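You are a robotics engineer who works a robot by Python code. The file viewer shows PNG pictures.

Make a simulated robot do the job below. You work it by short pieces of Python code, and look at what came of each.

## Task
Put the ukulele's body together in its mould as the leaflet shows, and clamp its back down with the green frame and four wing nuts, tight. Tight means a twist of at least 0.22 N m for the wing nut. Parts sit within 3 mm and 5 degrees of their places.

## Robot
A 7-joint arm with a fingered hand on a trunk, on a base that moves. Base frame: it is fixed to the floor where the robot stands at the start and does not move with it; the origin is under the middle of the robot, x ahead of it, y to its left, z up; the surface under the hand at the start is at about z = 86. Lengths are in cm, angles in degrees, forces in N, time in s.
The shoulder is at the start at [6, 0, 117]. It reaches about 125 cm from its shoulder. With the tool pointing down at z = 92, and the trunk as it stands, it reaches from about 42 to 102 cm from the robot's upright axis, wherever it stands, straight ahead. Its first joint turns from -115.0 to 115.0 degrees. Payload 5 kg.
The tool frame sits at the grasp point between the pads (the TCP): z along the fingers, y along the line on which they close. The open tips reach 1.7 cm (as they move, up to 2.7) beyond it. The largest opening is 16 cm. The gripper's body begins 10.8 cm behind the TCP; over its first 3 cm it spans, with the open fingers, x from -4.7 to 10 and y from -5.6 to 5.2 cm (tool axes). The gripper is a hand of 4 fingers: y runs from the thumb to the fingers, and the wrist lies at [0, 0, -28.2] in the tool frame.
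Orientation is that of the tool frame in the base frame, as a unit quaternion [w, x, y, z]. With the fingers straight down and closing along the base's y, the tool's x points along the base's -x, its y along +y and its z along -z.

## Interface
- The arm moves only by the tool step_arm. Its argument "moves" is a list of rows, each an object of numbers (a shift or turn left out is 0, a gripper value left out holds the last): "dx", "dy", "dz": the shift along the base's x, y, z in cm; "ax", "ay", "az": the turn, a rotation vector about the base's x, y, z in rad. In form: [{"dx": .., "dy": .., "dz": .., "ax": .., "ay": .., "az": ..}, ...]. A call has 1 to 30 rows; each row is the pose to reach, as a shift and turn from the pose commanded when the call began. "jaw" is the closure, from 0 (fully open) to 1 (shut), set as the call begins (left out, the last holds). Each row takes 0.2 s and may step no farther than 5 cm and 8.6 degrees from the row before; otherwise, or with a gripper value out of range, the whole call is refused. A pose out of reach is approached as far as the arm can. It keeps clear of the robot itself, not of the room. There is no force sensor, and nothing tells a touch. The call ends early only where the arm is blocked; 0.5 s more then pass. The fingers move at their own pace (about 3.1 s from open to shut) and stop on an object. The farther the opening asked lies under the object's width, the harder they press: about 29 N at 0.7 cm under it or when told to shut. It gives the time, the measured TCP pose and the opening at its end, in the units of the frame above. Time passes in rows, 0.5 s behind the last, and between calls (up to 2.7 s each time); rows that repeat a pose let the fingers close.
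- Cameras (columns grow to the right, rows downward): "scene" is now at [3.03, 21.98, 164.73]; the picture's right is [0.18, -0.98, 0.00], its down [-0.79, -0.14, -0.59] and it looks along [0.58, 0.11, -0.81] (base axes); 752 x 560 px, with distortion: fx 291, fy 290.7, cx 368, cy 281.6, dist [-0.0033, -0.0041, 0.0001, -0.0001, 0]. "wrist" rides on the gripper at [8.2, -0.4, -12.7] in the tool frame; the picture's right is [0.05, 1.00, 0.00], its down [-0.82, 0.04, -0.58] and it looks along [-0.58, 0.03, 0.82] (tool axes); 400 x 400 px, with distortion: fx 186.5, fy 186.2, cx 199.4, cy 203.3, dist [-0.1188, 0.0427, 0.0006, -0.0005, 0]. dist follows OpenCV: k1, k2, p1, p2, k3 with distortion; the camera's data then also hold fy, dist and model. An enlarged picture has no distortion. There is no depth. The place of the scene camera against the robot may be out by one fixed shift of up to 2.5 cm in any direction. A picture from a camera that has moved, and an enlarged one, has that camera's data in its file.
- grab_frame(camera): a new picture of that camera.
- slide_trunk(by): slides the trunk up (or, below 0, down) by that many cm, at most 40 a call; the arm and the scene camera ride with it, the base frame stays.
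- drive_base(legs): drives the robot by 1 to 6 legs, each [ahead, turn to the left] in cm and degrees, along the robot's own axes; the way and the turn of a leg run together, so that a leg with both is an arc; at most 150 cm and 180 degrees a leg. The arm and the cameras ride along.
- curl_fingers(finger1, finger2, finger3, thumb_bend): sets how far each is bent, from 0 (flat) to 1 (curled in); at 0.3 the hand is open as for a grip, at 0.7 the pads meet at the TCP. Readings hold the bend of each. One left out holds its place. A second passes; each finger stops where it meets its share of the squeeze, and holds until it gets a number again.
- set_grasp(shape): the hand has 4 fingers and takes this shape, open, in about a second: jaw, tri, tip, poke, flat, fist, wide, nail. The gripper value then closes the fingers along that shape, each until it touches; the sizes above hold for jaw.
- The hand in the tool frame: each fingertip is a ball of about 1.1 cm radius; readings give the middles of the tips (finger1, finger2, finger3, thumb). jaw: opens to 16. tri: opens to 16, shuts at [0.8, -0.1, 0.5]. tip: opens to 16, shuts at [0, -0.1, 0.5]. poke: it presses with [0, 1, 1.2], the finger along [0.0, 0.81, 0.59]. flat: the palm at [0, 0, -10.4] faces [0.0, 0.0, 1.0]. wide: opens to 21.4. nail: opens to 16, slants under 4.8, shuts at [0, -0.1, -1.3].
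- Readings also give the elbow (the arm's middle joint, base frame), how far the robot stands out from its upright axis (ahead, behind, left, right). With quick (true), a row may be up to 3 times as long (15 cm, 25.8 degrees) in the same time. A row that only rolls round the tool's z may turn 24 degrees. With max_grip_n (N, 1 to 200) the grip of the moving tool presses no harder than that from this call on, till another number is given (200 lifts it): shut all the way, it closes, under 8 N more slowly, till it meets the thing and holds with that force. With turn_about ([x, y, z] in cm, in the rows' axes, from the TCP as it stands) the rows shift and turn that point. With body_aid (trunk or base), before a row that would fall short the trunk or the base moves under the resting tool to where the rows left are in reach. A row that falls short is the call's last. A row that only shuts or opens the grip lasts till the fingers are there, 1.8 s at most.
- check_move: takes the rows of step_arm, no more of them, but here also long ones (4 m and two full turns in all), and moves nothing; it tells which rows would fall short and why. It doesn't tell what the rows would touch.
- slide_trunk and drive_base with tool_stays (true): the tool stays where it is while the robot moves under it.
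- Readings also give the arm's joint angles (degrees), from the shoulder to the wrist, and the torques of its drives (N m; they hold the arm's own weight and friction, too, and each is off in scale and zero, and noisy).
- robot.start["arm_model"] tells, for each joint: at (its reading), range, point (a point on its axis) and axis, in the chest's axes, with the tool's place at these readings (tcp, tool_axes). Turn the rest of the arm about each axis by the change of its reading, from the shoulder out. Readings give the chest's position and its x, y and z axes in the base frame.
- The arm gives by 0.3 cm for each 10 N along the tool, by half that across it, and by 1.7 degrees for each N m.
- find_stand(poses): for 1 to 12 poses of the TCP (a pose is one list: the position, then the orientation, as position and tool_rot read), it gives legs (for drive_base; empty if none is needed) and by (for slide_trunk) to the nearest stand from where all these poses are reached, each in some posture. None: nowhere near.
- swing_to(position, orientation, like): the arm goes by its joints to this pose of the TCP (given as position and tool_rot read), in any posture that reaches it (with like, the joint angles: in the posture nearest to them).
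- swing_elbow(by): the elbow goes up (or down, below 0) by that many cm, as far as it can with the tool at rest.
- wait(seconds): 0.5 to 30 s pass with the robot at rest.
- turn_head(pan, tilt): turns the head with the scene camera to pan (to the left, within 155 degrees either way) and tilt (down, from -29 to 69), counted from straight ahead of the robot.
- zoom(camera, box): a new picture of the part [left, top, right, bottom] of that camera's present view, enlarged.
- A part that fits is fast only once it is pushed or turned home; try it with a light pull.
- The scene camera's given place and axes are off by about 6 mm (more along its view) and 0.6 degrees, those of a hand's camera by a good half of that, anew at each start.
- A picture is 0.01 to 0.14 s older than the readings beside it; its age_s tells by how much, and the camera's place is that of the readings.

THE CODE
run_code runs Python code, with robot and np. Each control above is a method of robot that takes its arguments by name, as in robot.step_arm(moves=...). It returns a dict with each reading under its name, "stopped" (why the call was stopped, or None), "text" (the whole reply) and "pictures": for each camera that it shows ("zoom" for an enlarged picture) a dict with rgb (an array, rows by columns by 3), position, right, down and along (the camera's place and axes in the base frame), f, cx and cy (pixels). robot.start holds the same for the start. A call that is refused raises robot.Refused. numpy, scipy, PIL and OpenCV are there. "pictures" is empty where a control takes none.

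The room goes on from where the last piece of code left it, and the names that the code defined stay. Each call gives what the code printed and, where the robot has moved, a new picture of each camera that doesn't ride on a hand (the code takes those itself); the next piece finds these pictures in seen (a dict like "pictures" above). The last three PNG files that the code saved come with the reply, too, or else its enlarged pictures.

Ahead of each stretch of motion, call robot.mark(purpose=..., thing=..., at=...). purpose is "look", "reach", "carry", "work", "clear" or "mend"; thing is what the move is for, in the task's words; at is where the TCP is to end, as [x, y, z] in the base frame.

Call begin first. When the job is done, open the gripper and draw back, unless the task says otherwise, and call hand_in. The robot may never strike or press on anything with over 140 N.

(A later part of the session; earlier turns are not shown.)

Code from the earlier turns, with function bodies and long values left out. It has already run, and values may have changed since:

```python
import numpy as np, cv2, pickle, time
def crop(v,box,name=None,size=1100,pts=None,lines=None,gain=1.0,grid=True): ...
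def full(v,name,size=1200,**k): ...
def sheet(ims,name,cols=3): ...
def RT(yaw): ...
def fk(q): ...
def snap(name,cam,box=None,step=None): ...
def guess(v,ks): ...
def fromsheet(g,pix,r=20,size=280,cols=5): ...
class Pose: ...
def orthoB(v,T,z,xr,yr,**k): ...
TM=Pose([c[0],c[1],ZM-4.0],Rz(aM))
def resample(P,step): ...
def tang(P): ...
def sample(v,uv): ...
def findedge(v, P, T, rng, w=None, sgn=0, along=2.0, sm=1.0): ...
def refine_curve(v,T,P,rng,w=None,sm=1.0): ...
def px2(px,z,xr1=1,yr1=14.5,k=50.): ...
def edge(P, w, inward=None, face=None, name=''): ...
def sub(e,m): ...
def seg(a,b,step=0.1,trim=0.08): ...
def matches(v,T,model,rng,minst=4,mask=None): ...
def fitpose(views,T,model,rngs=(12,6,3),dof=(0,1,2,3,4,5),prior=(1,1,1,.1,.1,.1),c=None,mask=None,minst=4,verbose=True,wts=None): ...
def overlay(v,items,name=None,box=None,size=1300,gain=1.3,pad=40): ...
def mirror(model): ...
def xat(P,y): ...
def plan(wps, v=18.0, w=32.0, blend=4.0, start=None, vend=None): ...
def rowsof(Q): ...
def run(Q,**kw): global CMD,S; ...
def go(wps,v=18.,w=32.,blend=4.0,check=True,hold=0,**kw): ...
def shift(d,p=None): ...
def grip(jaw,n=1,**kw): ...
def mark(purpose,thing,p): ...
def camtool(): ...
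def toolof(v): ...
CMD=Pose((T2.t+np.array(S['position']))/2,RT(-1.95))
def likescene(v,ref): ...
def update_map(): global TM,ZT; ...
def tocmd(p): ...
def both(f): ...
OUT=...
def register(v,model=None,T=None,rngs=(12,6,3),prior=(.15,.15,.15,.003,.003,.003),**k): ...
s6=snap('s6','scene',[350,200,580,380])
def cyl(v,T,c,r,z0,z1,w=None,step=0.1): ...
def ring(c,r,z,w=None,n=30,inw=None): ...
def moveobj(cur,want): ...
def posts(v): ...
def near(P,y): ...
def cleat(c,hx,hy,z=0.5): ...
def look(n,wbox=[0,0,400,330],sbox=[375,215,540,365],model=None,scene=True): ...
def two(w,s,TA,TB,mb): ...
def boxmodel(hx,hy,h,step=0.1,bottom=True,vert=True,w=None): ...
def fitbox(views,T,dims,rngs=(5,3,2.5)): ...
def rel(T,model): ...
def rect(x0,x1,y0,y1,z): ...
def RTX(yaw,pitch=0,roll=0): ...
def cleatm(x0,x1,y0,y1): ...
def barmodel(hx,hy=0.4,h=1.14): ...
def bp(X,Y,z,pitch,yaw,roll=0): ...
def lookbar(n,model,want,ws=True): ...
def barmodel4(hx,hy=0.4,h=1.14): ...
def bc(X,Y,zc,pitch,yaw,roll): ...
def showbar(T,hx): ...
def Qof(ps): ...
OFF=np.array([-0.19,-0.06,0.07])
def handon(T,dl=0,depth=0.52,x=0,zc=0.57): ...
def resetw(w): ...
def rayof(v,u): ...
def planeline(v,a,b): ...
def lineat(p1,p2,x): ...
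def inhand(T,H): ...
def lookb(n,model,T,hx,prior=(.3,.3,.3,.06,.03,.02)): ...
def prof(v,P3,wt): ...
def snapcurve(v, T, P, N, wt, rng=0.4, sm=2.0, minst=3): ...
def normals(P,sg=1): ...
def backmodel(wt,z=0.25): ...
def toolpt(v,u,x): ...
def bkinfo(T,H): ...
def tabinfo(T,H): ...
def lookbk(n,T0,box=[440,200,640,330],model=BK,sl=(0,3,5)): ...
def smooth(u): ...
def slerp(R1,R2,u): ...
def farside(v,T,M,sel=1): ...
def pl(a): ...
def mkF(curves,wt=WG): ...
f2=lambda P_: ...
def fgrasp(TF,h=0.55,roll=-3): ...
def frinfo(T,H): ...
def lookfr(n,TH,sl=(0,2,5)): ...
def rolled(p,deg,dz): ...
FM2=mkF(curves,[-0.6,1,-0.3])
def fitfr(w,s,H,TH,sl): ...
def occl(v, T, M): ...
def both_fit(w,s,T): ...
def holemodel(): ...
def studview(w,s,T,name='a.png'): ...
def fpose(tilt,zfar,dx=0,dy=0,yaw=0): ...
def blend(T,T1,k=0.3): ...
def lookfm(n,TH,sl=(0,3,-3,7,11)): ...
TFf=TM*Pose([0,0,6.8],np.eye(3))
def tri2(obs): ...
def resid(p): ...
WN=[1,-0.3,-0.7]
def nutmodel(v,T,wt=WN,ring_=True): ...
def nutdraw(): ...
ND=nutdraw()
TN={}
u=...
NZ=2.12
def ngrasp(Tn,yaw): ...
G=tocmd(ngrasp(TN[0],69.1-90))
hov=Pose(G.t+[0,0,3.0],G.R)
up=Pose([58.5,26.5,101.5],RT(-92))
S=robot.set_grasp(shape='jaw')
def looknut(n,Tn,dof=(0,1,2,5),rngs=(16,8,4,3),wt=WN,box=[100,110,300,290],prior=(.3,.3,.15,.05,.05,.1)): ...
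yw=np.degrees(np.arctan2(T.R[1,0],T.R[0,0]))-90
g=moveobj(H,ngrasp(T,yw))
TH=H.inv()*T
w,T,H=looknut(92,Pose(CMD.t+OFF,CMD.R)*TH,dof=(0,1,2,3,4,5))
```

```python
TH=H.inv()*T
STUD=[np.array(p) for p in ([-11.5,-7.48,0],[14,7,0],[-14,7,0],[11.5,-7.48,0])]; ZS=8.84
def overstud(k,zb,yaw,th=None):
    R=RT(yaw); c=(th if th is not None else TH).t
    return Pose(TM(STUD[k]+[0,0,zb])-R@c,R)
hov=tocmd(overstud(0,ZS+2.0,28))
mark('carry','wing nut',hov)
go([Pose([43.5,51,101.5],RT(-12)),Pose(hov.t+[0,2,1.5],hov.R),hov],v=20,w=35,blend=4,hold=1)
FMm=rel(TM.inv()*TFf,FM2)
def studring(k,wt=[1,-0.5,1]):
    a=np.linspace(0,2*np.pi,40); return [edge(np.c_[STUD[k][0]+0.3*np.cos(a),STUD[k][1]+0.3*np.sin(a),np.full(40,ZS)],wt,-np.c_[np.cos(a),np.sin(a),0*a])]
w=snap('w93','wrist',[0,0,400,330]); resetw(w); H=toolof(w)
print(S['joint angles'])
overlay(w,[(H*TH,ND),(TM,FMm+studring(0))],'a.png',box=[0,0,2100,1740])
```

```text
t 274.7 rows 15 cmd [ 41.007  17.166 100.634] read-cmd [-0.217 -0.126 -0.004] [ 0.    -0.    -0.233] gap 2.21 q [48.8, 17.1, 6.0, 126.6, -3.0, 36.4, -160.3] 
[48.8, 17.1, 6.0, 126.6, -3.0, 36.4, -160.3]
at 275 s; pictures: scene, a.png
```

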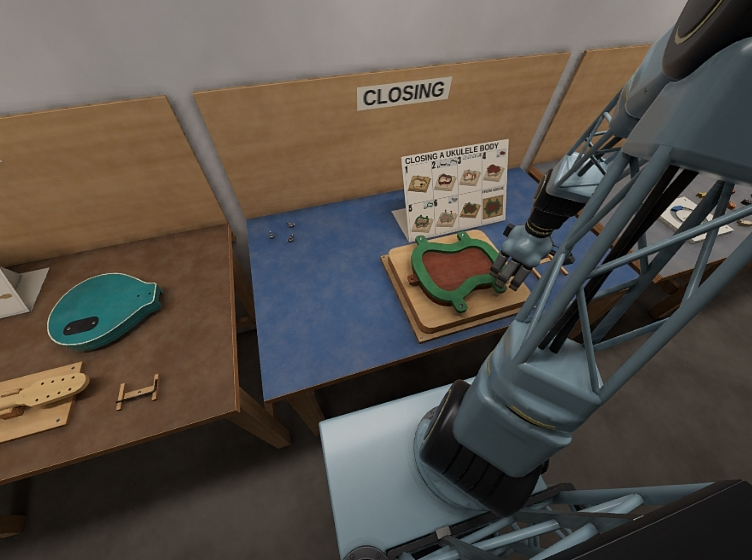

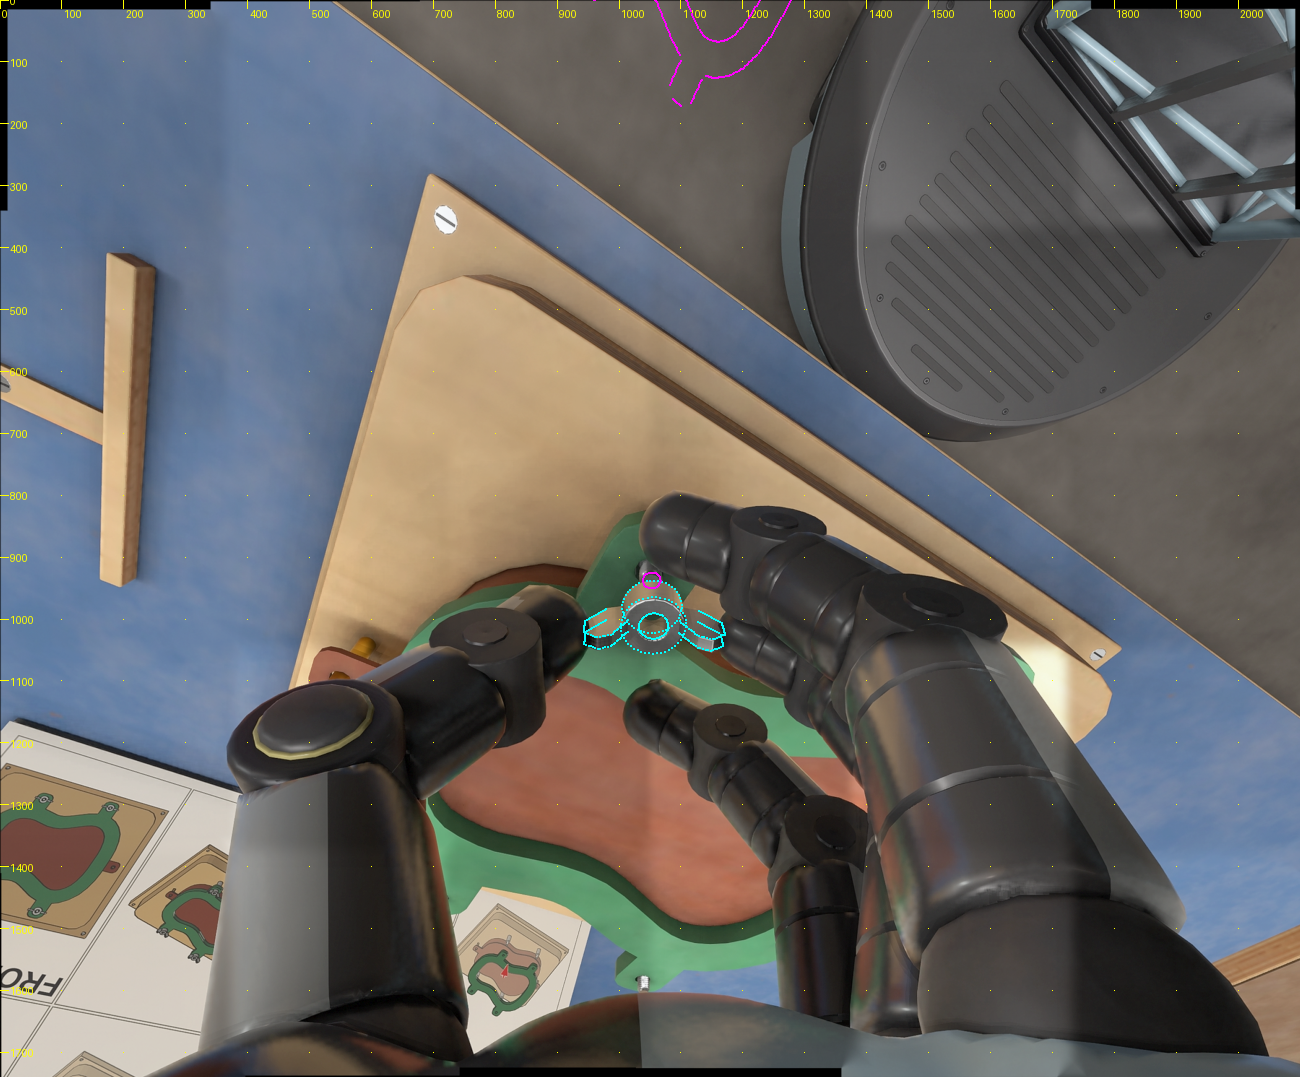

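```python
s=snap('s93','scene',[365,205,560,365]); likescene(s,s6)
register(s,OUT+posts(s)[:0],rngs=(6,3),prior=(.1,.1,.1,.001,.001,.001))
FMm=rel(TFf,FM2); print(FMm[0]['P'][0],FM2[0]['P'][0])
def nogrip(v,M,T=None):
    # keep only model points that are not behind the dark hand
    out=[]; I=v.img.astype(float); Hh,Ww=I.shape[:2]
    for e in M:
        u=v.proj((T or TM)(e['P'])); ok=(u[:,0]>15)&(u[:,0]<Ww-15)&(u[:,1]>15)&(u[:,1]<Hh-15); col=[]
        for dx,dy in ((-8,0),(8,0),(0,8),(0,-8)):
            c=I[np.clip(u[:,1].astype(int)+dy,0,Hh-1),np.clip(u[:,0].astype(int)+dx,0,Ww-1)]
            ok&=(c.max(1)-c.min(1))>0.16*c.max(1)+3
        if ok.sum()>2: out.append(sub(e,ok))
    return out
register(w,nogrip(w,OUT+FMm),rngs=(10,6,3),prior=(.1,.1,.1,.002,.002,.002))
H=toolof(w)
WM=[0.5,-1,0.5]
T=fitpose([w],H*TH,nutmodel(w,H*TH,WM),rngs=(4,3),prior=(.05,.1,.05,.03,.03,.03)); print('nut in tool',(H.inv()*T).t,'nut vs stud',TM.inv()(T.t)-STUD[0]-[0,0,ZS], TM.inv()(H(TH.t))-STUD[0]-[0,0,ZS])
u=w.proj(T([0,0,0])); us=s.proj(T([0,0,0]))
sheet([overlay(w,[(T,ND),(TM,FMm+studring(0))],box=[u[0]-170,u[1]-170,u[0]+170,u[1]+120],size=800,gain=1.5),overlay(s,[(T,ND),(TM,FMm+studring(0))],box=[us[0]-90,us[1]-80,us[0]+70,us[1]+80],size=800,gain=1.5)],'a.png',2)
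```

```text
Traceback (most recent call last):
  File "code155", line 2, in <module>
    register(s,OUT+posts(s)[:0],rngs=(6,3),prior=(.1,.1,.1,.001,.001,.001))
                   ~~~~~^^^
  File "code35", line 5, in posts
    for c in STUD.values(): m+=[ring(c,0.785,6.80),ring(c,0.3,8.84,n=20)]
             ^^^^^^^^^^^
AttributeError: 'list' object has no attribute 'values'
at 275 s; pictures: 2994_zoom.png, 2995_zoom.png, 2996_zoom.png
```

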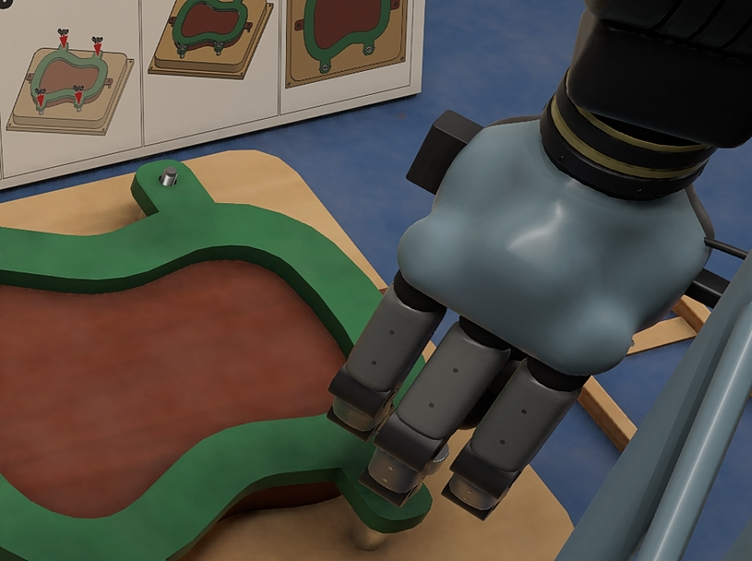

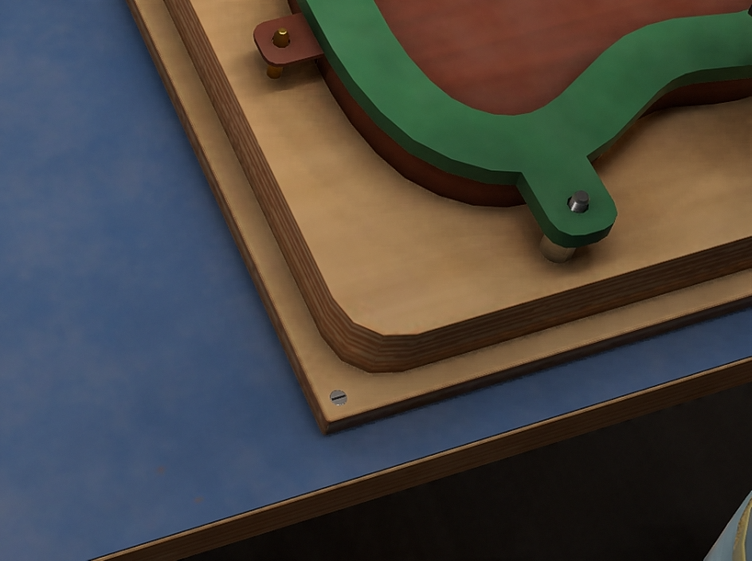

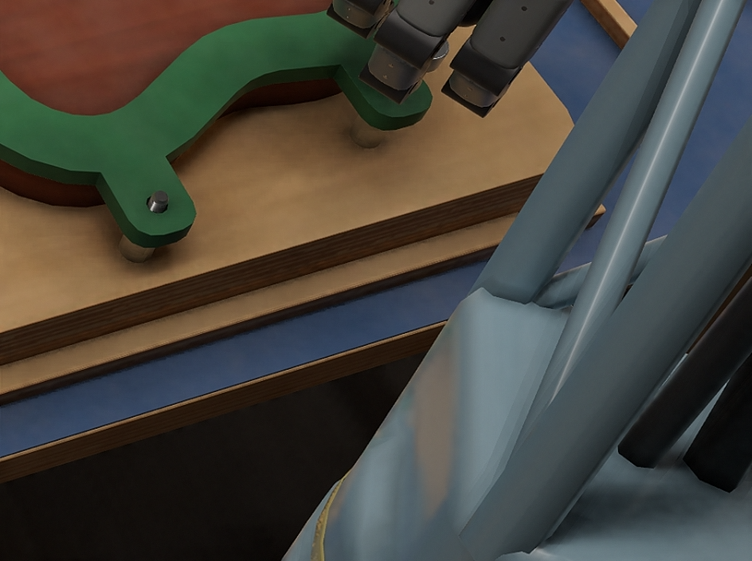

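```python
SP=STUD; STUD={i:tuple(p[:2]) for i,p in enumerate(SP)}
def overstud(k,zb,yaw,th=None):
    R=RT(yaw); c=(th if th is not None else TH).t
    return Pose(TM(SP[k]+[0,0,zb])-R@c,R)
def studring(k,wt=[1,-0.5,1]):
    a=np.linspace(0,2*np.pi,40); return [edge(np.c_[SP[k][0]+0.3*np.cos(a),SP[k][1]+0.3*np.sin(a),np.full(40,ZS)],wt,-np.c_[np.cos(a),np.sin(a),0*a])]
tops=[ring(p[:2],0.3,8.84,n=20) for p in SP]
register(s,OUT+tops[1:],rngs=(6,3),prior=(.1,.1,.1,.001,.001,.001))
Tf=fitpose([s],TFf,FM2,rngs=(6,3),dof=(0,1,5),prior=(.2,.2,.1,.003,.003,.02)); print('frame',TM.inv()*Tf)
FMm=rel(TFf,FM2); print(FMm[0]['P'][0],FM2[0]['P'][0])
def nogrip(v,M,T=None):
    out=[]; I=v.img.astype(float); Hh,Ww=I.shape[:2]
    for e in M:
        u=v.proj((T or TM)(e['P'])); ok=(u[:,0]>15)&(u[:,0]<Ww-15)&(u[:,1]>15)&(u[:,1]<Hh-15)
        for dx,dy in ((-8,0),(8,0),(0,8),(0,-8)):
            c=I[np.clip(u[:,1].astype(int)+dy,0,Hh-1),np.clip(u[:,0].astype(int)+dx,0,Ww-1)]
            ok&=(c.max(1)-c.min(1))>0.16*c.max(1)+3
        if ok.sum()>2: out.append(sub(e,ok))
    return out
register(w,nogrip(w,OUT+FMm),rngs=(10,6,3),prior=(.1,.1,.1,.002,.002,.002))
H=toolof(w)
WM=[0.5,-1,0.5]
T=fitpose([w],H*TH,nutmodel(w,H*TH,WM),rngs=(4,3),prior=(.05,.1,.05,.03,.03,.03)); print('nut in tool',(H.inv()*T).t,'nut vs stud',TM.inv()(T.t)-SP[0]-[0,0,ZS], TM.inv()(H(TH.t))-SP[0]-[0,0,ZS])
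u=w.proj(T([0,0,0]))
sheet([overlay(w,[(T,ND),(TM,FMm+studring(0))],box=[u[0]-150,u[1]-150,u[0]+150,u[1]+150],size=800,gain=1.5),overlay(w,[(T,ND),(TM,FMm+OUT)],box=[400,300,1900,1700],size=800,gain=1.2)],'a.png',2)
```

```text
Pose(t=[52.265 24.781 87.815], rv deg=[0.015 0.003 0.234]) sd [0.04  0.043 0.055 0.03  0.031 0.021] [(470, 451, 0.19)]
  cam corr [ 0.018 -0.054 -0.123] [-0.015 -0.003  0.01 ]
Pose(t=[52.36  24.617 94.507], rv deg=[0.    0.    0.248]) sd [0.004 0.004 0.    0.    0.    0.027] [(738, 738, 0.1)]
frame Pose(t=[ 0.065 -0.097  6.8  ], rv deg=[0.    0.    0.004])
[-0.001 14.322  7.98 ] [-0.001 14.322  1.18 ]
Pose(t=[52.357 24.711 87.793], rv deg=[ 0.006 -0.091  0.401]) sd [0.015 0.02  0.014 0.041 0.034 0.025] [(515, 402, 0.16)]
  cam corr [-0.054  0.057 -0.055] [-0.006  0.091 -0.157]
  tool-cmd [-0.314 -0.072 -0.016] [-0.007  0.091 -0.274]
Pose(t=[40.711 17.167 98.459], rv deg=[ -0.809   0.809 117.708]) sd [0.029 0.028 0.042 0.915 0.834 0.914] [(39, 39, 0.11)]
nut in tool [-0.053  0.055  2.159] nut vs stud [-0.116 -0.018  1.912] [-0.127 -0.012  1.914]
at 275 s; pictures: a.png
```

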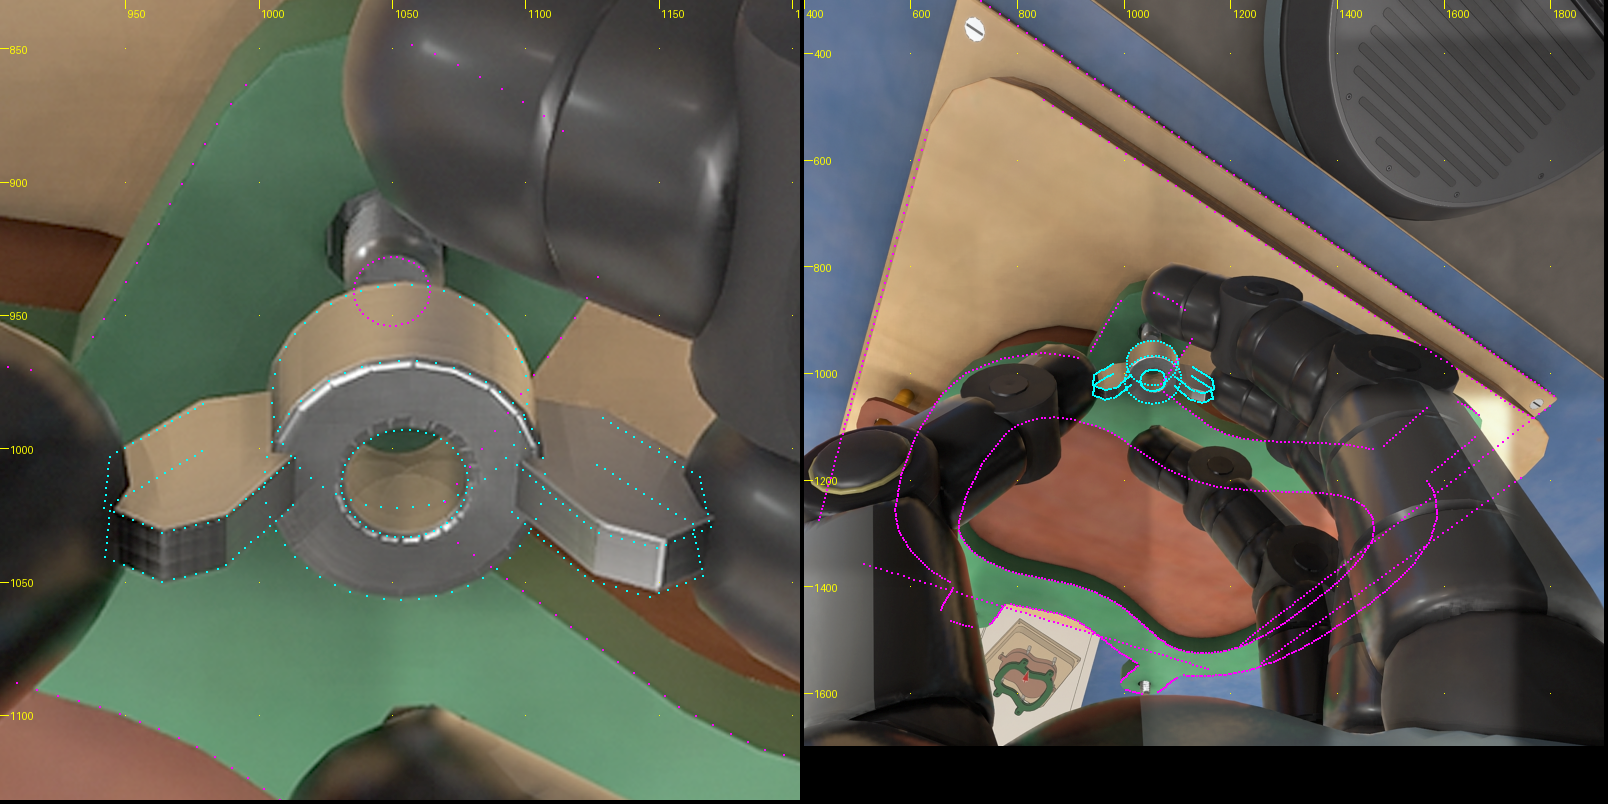

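```python
import inspect
w=snap('w94','wrist',[60,60,340,340]); resetw(w)
register(w,nogrip(w,OUT+FMm),rngs=(16,8,4,3),prior=(.3,.3,.3,.01,.01,.01)) if False else None
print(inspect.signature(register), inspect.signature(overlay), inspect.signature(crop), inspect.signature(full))
full(w,'a.png') if False else None
r=robot.grab_frame(camera='wrist')
from PIL import Image
Image.fromarray(r['pictures']['wrist']['rgb']).resize((1000,1000),Image.LANCZOS).save('a.png')
r=robot.zoom(camera='scene',box=[365,205,560,365])
Image.fromarray(r['pictures']['zoom']['rgb']).save('b.png')
print(TM.inv()(T.t), H.t, TH.t)
```

```text
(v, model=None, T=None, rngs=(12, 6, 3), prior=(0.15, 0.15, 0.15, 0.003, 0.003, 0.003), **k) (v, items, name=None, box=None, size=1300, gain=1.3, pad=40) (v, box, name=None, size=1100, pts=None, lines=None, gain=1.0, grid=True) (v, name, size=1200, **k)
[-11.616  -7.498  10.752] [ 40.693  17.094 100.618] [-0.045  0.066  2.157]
at 275 s; pictures: a.png, b.png
```

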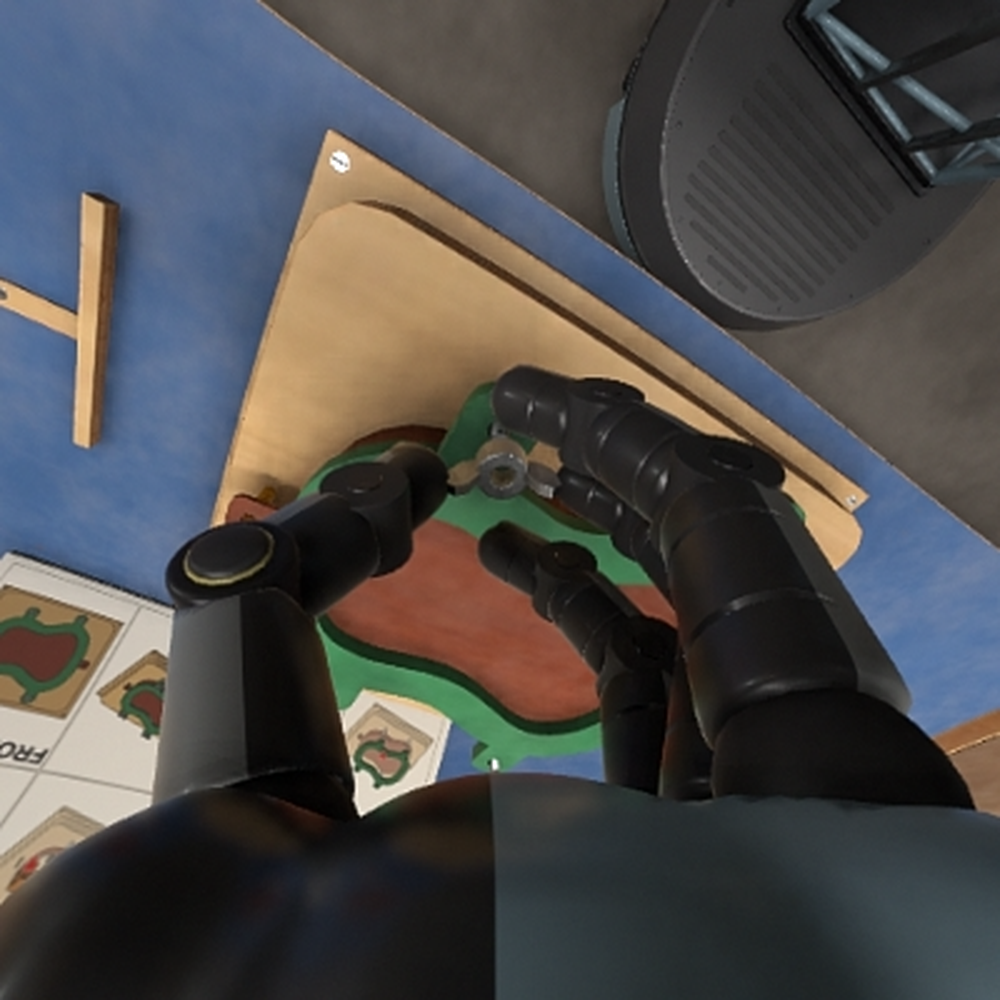

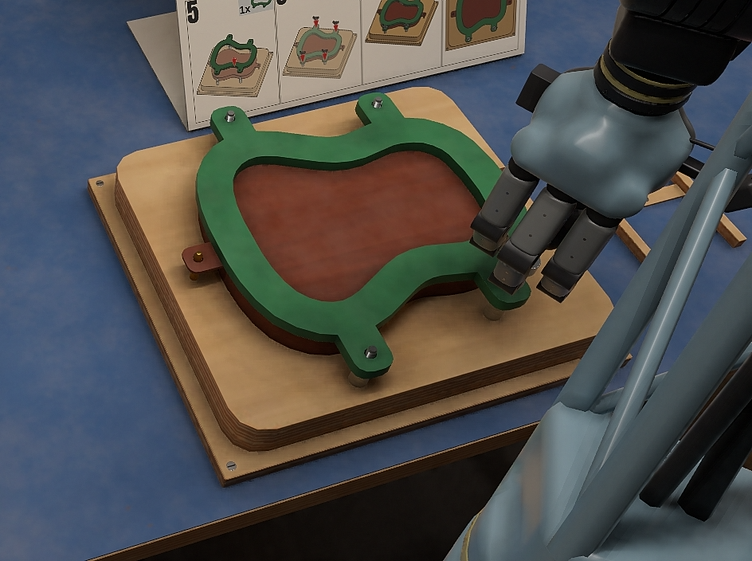

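```python
want=Pose(TM(SP[0]+[0,0,ZS+0.25]),T.R)
p=Pose(CMD.t+(want.t-T.t),CMD.R)
print(p.t-CMD.t)
mark('carry','wing nut 1',p)
go([p],v=5,hold=1)
def looknut2(name,Tn,dof=(0,1,2,5),save='a.png',k=0,box=[60,60,340,340]):
    w=snap(name,'wrist',box); resetw(w)
    register(w,nogrip(w,OUT+FMm),rngs=(16,8,4,3),prior=(.3,.3,.3,.01,.01,.01))
    H=toolof(w)
    return w,H
w,H=looknut2('w95',T)
T0=H*TH
T=fitpose([w],T0,nutmodel(w,T0,WM),rngs=(8,4,3),dof=(0,1,2,5),prior=(.1,.1,.03,.05,.05,.1))
print('nut vs stud',TM.inv()(T.t)-SP[0]-[0,0,ZS],'pred',TM.inv()(T0.t)-SP[0]-[0,0,ZS],'in tool',(H.inv()*T).t, 'H-CMD',H.t-CMD.t)
u=w.proj(T([0,0,1])); overlay(w,[(T,ND),(TM,studring(0))],'a.png',box=[u[0]-230,u[1]-200,u[0]+230,u[1]+200],size=1100,gain=1.5)
print(S['position'],S['joint torques'])
```

```text
[ 0.116  0.018 -1.662]
t 275.8 rows 4 cmd [41.123 17.184 98.972] read-cmd [-0.183 -0.194  0.078] [ 0.    -0.    -0.233] gap 2.0 q [48.5, 18.8, 5.8, 127.0, -3.4, 34.4, -159.8] 
Pose(t=[52.344 24.628 87.82 ], rv deg=[-0.028  0.025  0.42 ]) sd [0.017 0.033 0.021 0.064 0.051 0.032] [(375, 313, 0.29)]
  cam corr [-0.098  0.131 -0.127] [ 0.028 -0.025 -0.176]
  tool-cmd [-0.312 -0.027 -0.03 ] [ 0.028 -0.025 -0.293]
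Pose(t=[40.828 17.19  96.785], rv deg=[ -2.32   -0.411 117.65 ]) sd [0.032 0.028 0.029 0.    0.    0.9  ] [(15, 15, 0.07)]
nut vs stud [0.001 0.005 0.238] pred [-0.005  0.053  0.238] in tool [-0.029  0.02   2.158] H-CMD [-0.312 -0.027 -0.03 ]
[40.94, 16.99, 99.05] [-1.22, -26.26, 4.83, -9.39, 0.2, 0.08, 0.34]
at 276 s; pictures: scene, a.png
```

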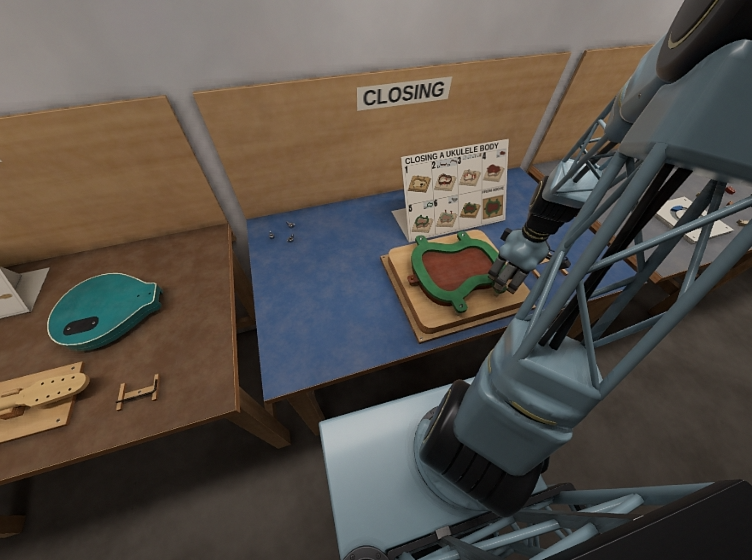

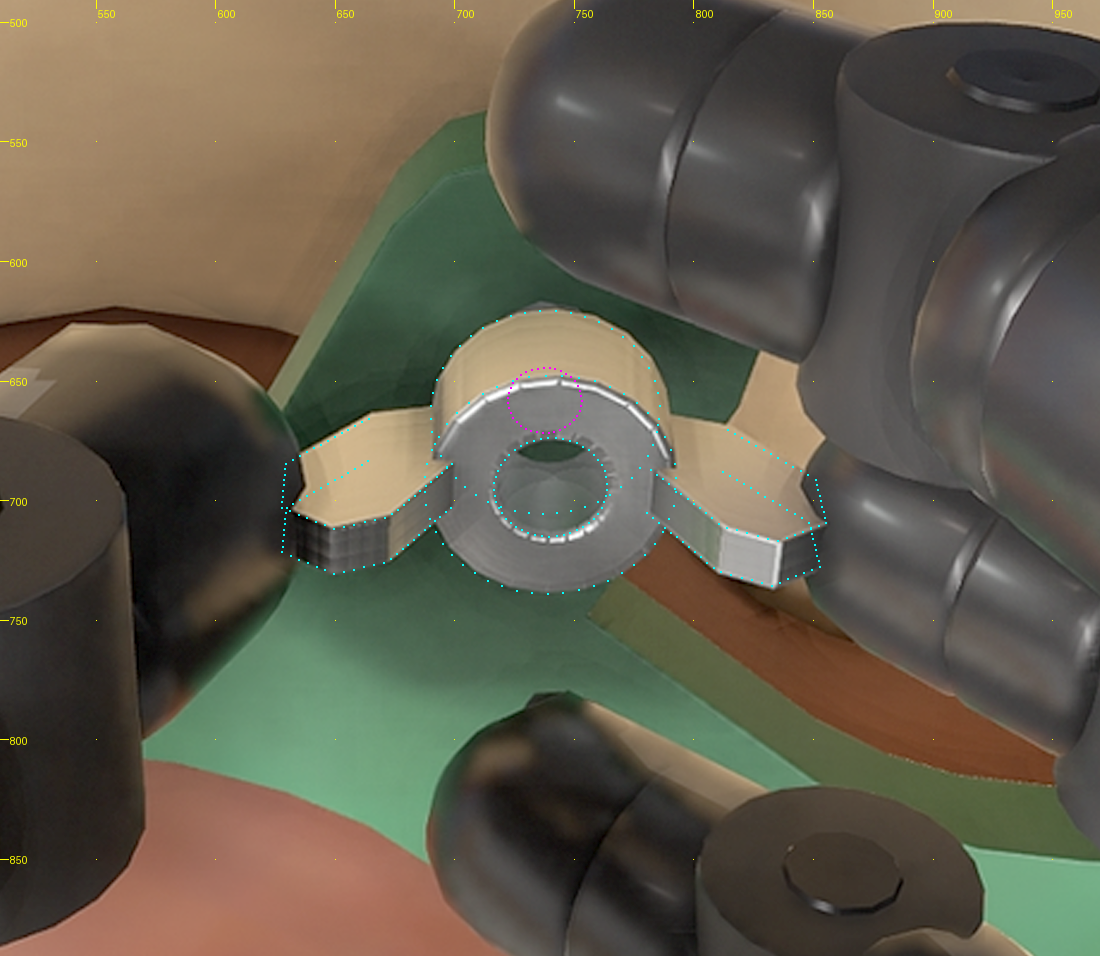

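```python
p=Pose(CMD.t+[0,0,-0.45],CMD.R)
mark('carry','wing nut 1',p)
go([p],v=2,hold=1)
def nutlook(name,k,T0=None,dof=(0,1,2,5),prior=(.1,.1,.1,.05,.05,.1),save='a.png',rngs=(8,4,3)):
    w,H=looknut2(name,None)
    if T0 is None: T0=H*TH
    T=fitpose([w],T0,nutmodel(w,T0,WM),rngs=rngs,dof=dof,prior=prior)
    print('nut vs stud',(TM.inv()(T.t)-SP[k]-[0,0,ZS]).round(3),'pred',(TM.inv()(T0.t)-SP[k]-[0,0,ZS]).round(3),'in tool',(H.inv()*T).t.round(3),'wing',round(np.degrees(np.arctan2(T.R[1,0],T.R[0,0])),1))
    u=w.proj(T([0,0,1])); overlay(w,[(T,ND),(TM,studring(k))],save,box=[u[0]-230,u[1]-200,u[0]+230,u[1]+200],size=1100,gain=1.5)
    return w,T,H
w,T,H=nutlook('w96',0)
print(S['position'],S['joint torques'],S['fingertips'])
```

```text
t 276.5 rows 3 cmd [41.123 17.184 98.522] read-cmd [-0.123 -0.154  0.168] [ 0.    -0.    -0.233] gap 2.0 q [48.5, 19.2, 5.8, 127.1, -3.5, 33.9, -159.7] 
Pose(t=[52.348 24.672 87.827], rv deg=[-0.057 -0.011  0.374]) sd [0.016 0.033 0.02  0.065 0.049 0.033] [(352, 329, 0.32)]
  cam corr [-0.076  0.06  -0.129] [ 0.057  0.012 -0.13 ]
  tool-cmd [-0.273 -0.065  0.011] [ 0.057  0.012 -0.246]
Pose(t=[40.861 17.167 96.371], rv deg=[ -2.265  -0.426 117.98 ]) sd [0.057 0.039 0.082 0.    0.    1.383] [(13, 13, 0.14)]
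nut vs stud [ 0.034 -0.018 -0.176] pred [ 0.033  0.015 -0.171] in tool [-0.031  0.035  2.162] wing 118.0
[41.0, 17.03, 98.69] [-1.35, -27.08, 2.39, -10.02, 0.14, 0.3, 0.24] [[3.02, 0.49, 0.56], [0.01, 2.98, 0.68], [-3.07, 0.29, 0.44], [-0.03, -2.89, 0.37]]
at 277 s; pictures: scene, a.png
```

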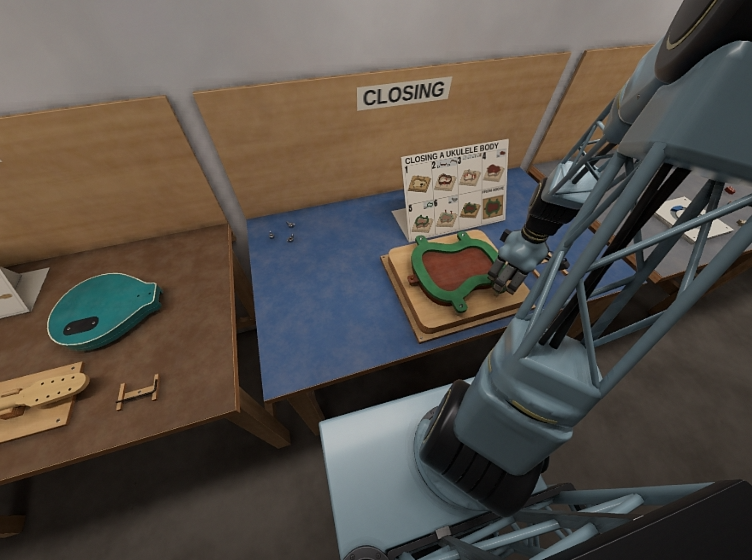

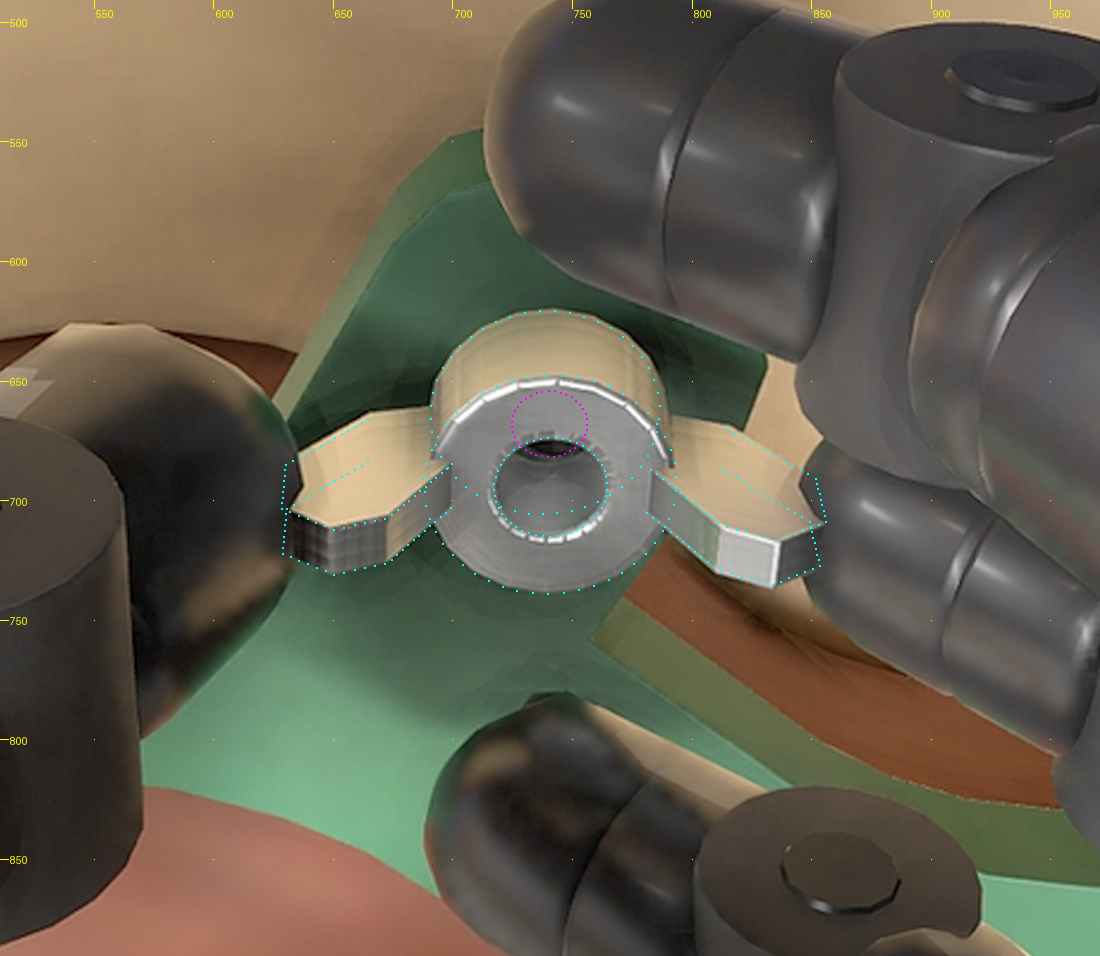

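```python
p=Pose(CMD.t+[-0.02,0.01,-0.2],CMD.R)
mark('work','wing nut 1',p)
go([p],v=2,hold=1)
w,T,H=nutlook('w97',0)
print(S['position'],S['joint torques'],S['fingertips'])
```

```text
t 277.0 rows 2 cmd [41.103 17.194 98.322] read-cmd [-0.163 -0.064  0.018] [ 0.    -0.    -0.233] gap 2.0 q [48.4, 19.4, 5.8, 127.2, -3.6, 33.6, -159.6] 
Pose(t=[52.312 24.639 87.749], rv deg=[-0.023 -0.132  0.453]) sd [0.02  0.032 0.018 0.065 0.049 0.028] [(353, 304, 0.2)]
  cam corr [-0.007  0.133 -0.004] [ 0.022  0.132 -0.209]
  tool-cmd [-0.245  0.035  0.042] [ 0.022  0.132 -0.326]
Pose(t=[40.876 17.27  96.204], rv deg=[ -2.16   -0.307 117.511]) sd [0.07  0.04  0.082 0.    0.    2.078] [(9, 9, 0.21)]
nut vs stud [ 0.05   0.085 -0.343] pred [ 0.037  0.124 -0.339] in tool [-0.039  0.025  2.161] wing 117.5
[40.94, 17.13, 98.34] [-2.16, -25.97, 1.53, -9.51, -0.22, 0.24, 0.13] [[3.02, 0.49, 0.56], [0.01, 2.98, 0.68], [-3.07, 0.29, 0.44], [-0.03, -2.89, 0.37]]
at 277 s; pictures: scene, a.png
```

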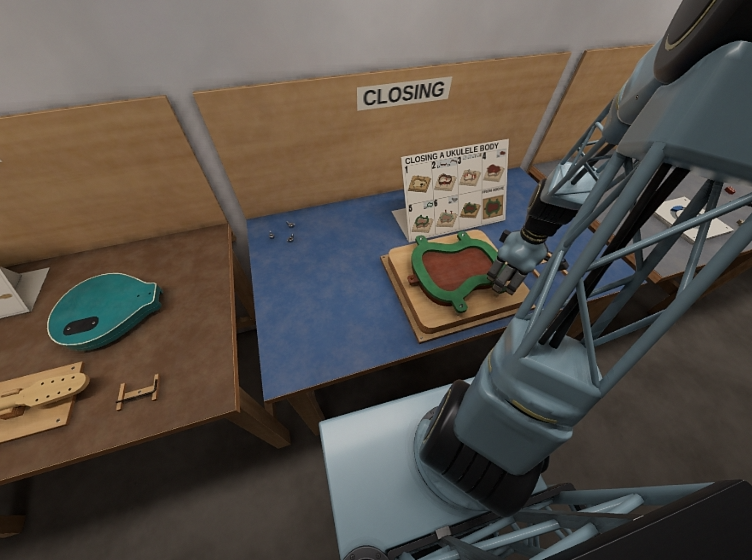

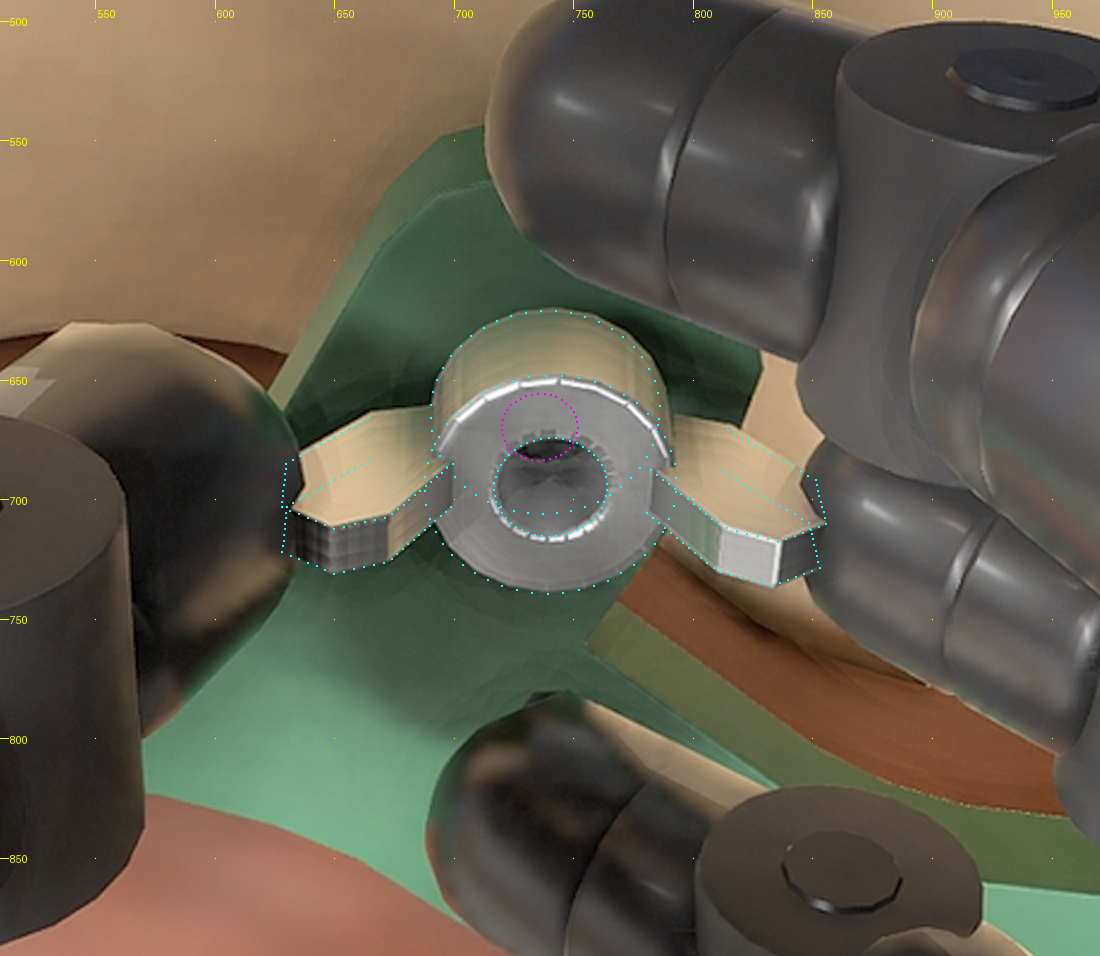

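```python
p=Pose(CMD.t+[-0.02,-0.03,-0.2],CMD.R)
mark('work','wing nut 1',p)
go([p],v=2,hold=1)
w,T,H=nutlook('w98',0)
print(S['position'],S['joint torques'],S['fingertips'])
```

```text
t 277.6 rows 2 cmd [41.083 17.164 98.122] read-cmd [-0.003 -0.094  0.198] [ 0.    -0.    -0.233] gap 2.0 q [48.4, 19.5, 5.8, 127.2, -3.6, 33.4, -159.6] 
Pose(t=[52.345 24.607 87.801], rv deg=[-0.067 -0.054  0.35 ]) sd [0.015 0.027 0.017 0.056 0.045 0.029] [(334, 303, 0.22)]
  cam corr [-0.05   0.114 -0.09 ] [ 0.067  0.054 -0.106]
  tool-cmd [-0.198  0.024  0.059] [ 0.066  0.055 -0.223]
Pose(t=[40.904 17.252 96.025], rv deg=[ -2.22   -0.438 119.384]) sd [0.079 0.05  0.085 0.    0.    3.049] [(7, 7, 0.11)]
nut vs stud [ 0.078  0.066 -0.522] pred [ 0.066  0.084 -0.522] in tool [-0.047  0.044  2.157] wing 119.4
[41.08, 17.07, 98.32] [0.94, -24.31, 2.34, -8.29, -0.15, 0.26, 0.26] [[3.02, 0.49, 0.56], [0.0, 2.94, 0.63], [-3.07, 0.29, 0.44], [-0.03, -2.95, 0.39]]
at 278 s; pictures: scene, a.png
```

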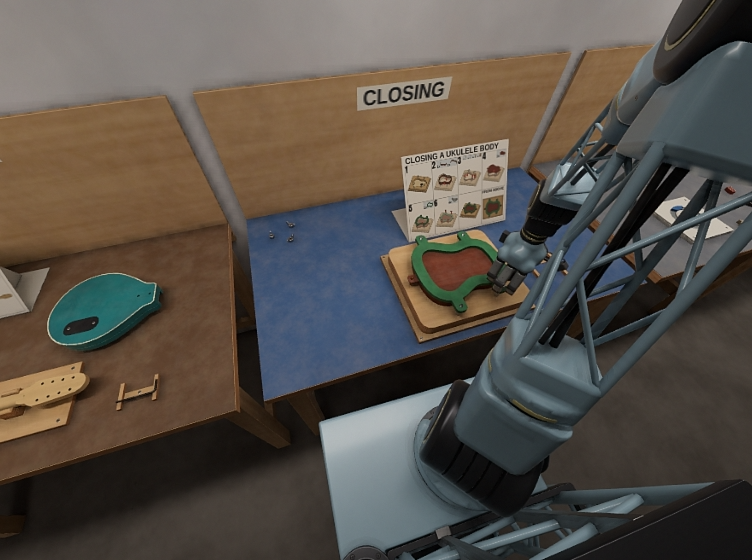

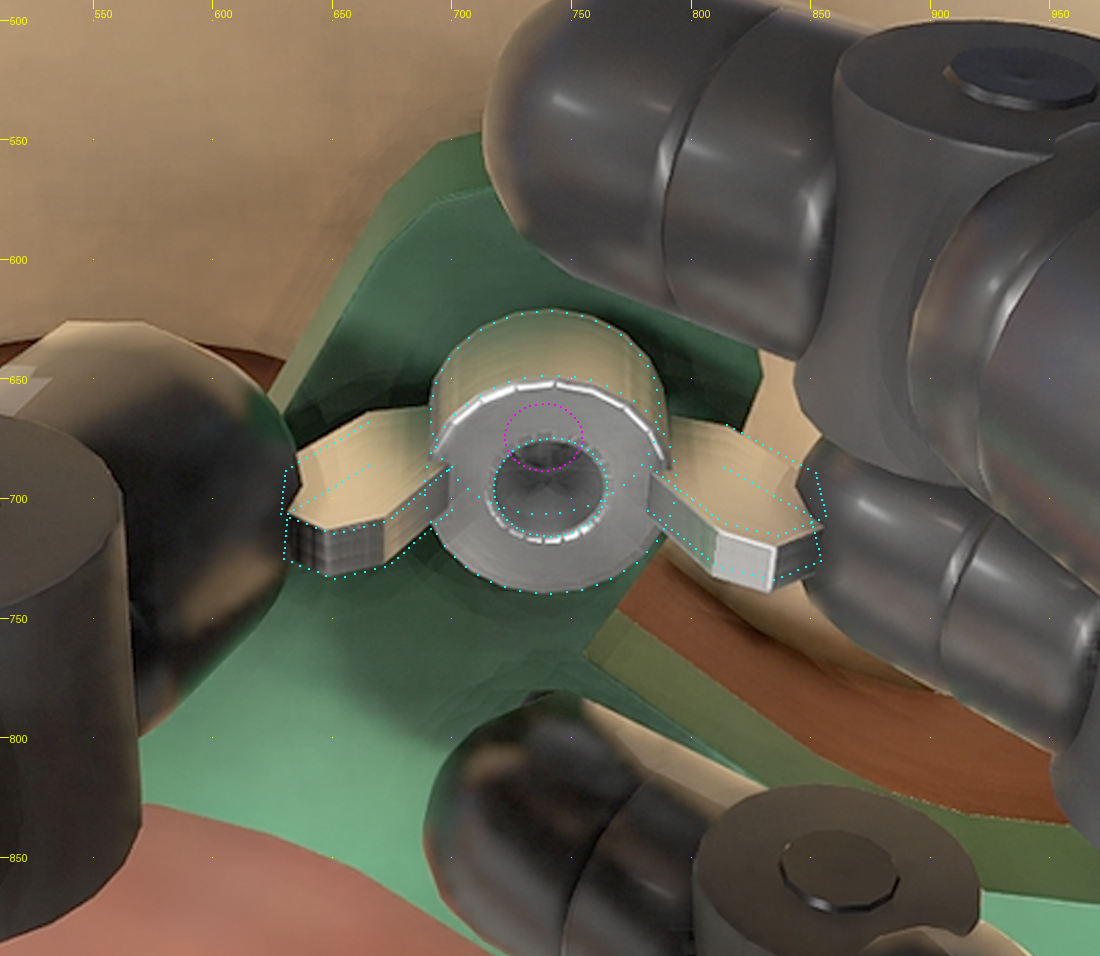

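```python
def roll(deg,step=20.,dz=0.,hold=0,**kw):
    # positive deg = clockwise seen from above (J7 grows)
    n=int(np.ceil(abs(deg)/step-1e-9)); a=np.linspace(0,1,n+1)[1:]
    Q=np.zeros((n+hold,6)); Q[:n,5]=-np.radians(deg)*a; Q[:n,2]=dz*a; Q[n:]=Q[n-1]
    return run(Q,**kw)
def yawof(p): return np.degrees(np.arctan2(-p.R[1,0],-p.R[0,0]))
mark('work','wing nut 1',CMD)
roll(160,step=16)
print(yawof(CMD),S['joint angles'],S['joint torques'],S['fingertips'],S['position'])
w,T,H=nutlook('w99',0)
```

```text
t 280.0 rows 10 cmd [41.083 17.164 98.122] read-cmd [-0.193 -0.024  0.078] [-0.058 -0.151 -0.354] gap 2.01 q [14.7, 22.7, -33.2, 127.3, 21.5, 35.4, -23.3] 
-131.99999999999997 [14.7, 22.7, -33.2, 127.3, 21.5, 35.4, -23.3] [-2.14, -25.45, -1.3, -11.0, 0.37, -0.91, 0.1] [[3.02, 0.49, 0.56], [0.01, 2.81, 0.61], [-2.98, 0.16, 0.58], [-0.05, -3.01, 0.57]] [40.89, 17.14, 98.2]
Pose(t=[52.271 24.752 87.735], rv deg=[-0.078 -0.008  0.448]) sd [0.019 0.037 0.011 0.106 0.063 0.046] [(210, 202, 0.12)]
  cam corr [ 0.023 -0.048 -0.028] [ 0.078  0.008 -0.204]
  tool-cmd [-0.241 -0.069  0.055] [ 0.048 -0.067 -0.381]
Pose(t=[40.862 17.019 96.02 ], rv deg=[ -0.589   1.834 -41.717]) sd [0.1  0.1  0.1  0.   0.   5.73] [(0, 0, None)]
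nut vs stud [ 0.035 -0.166 -0.527] pred [ 0.035 -0.166 -0.527] in tool [-0.045  0.066  2.157] wing -41.7
at 280 s; pictures: scene, a.png
```

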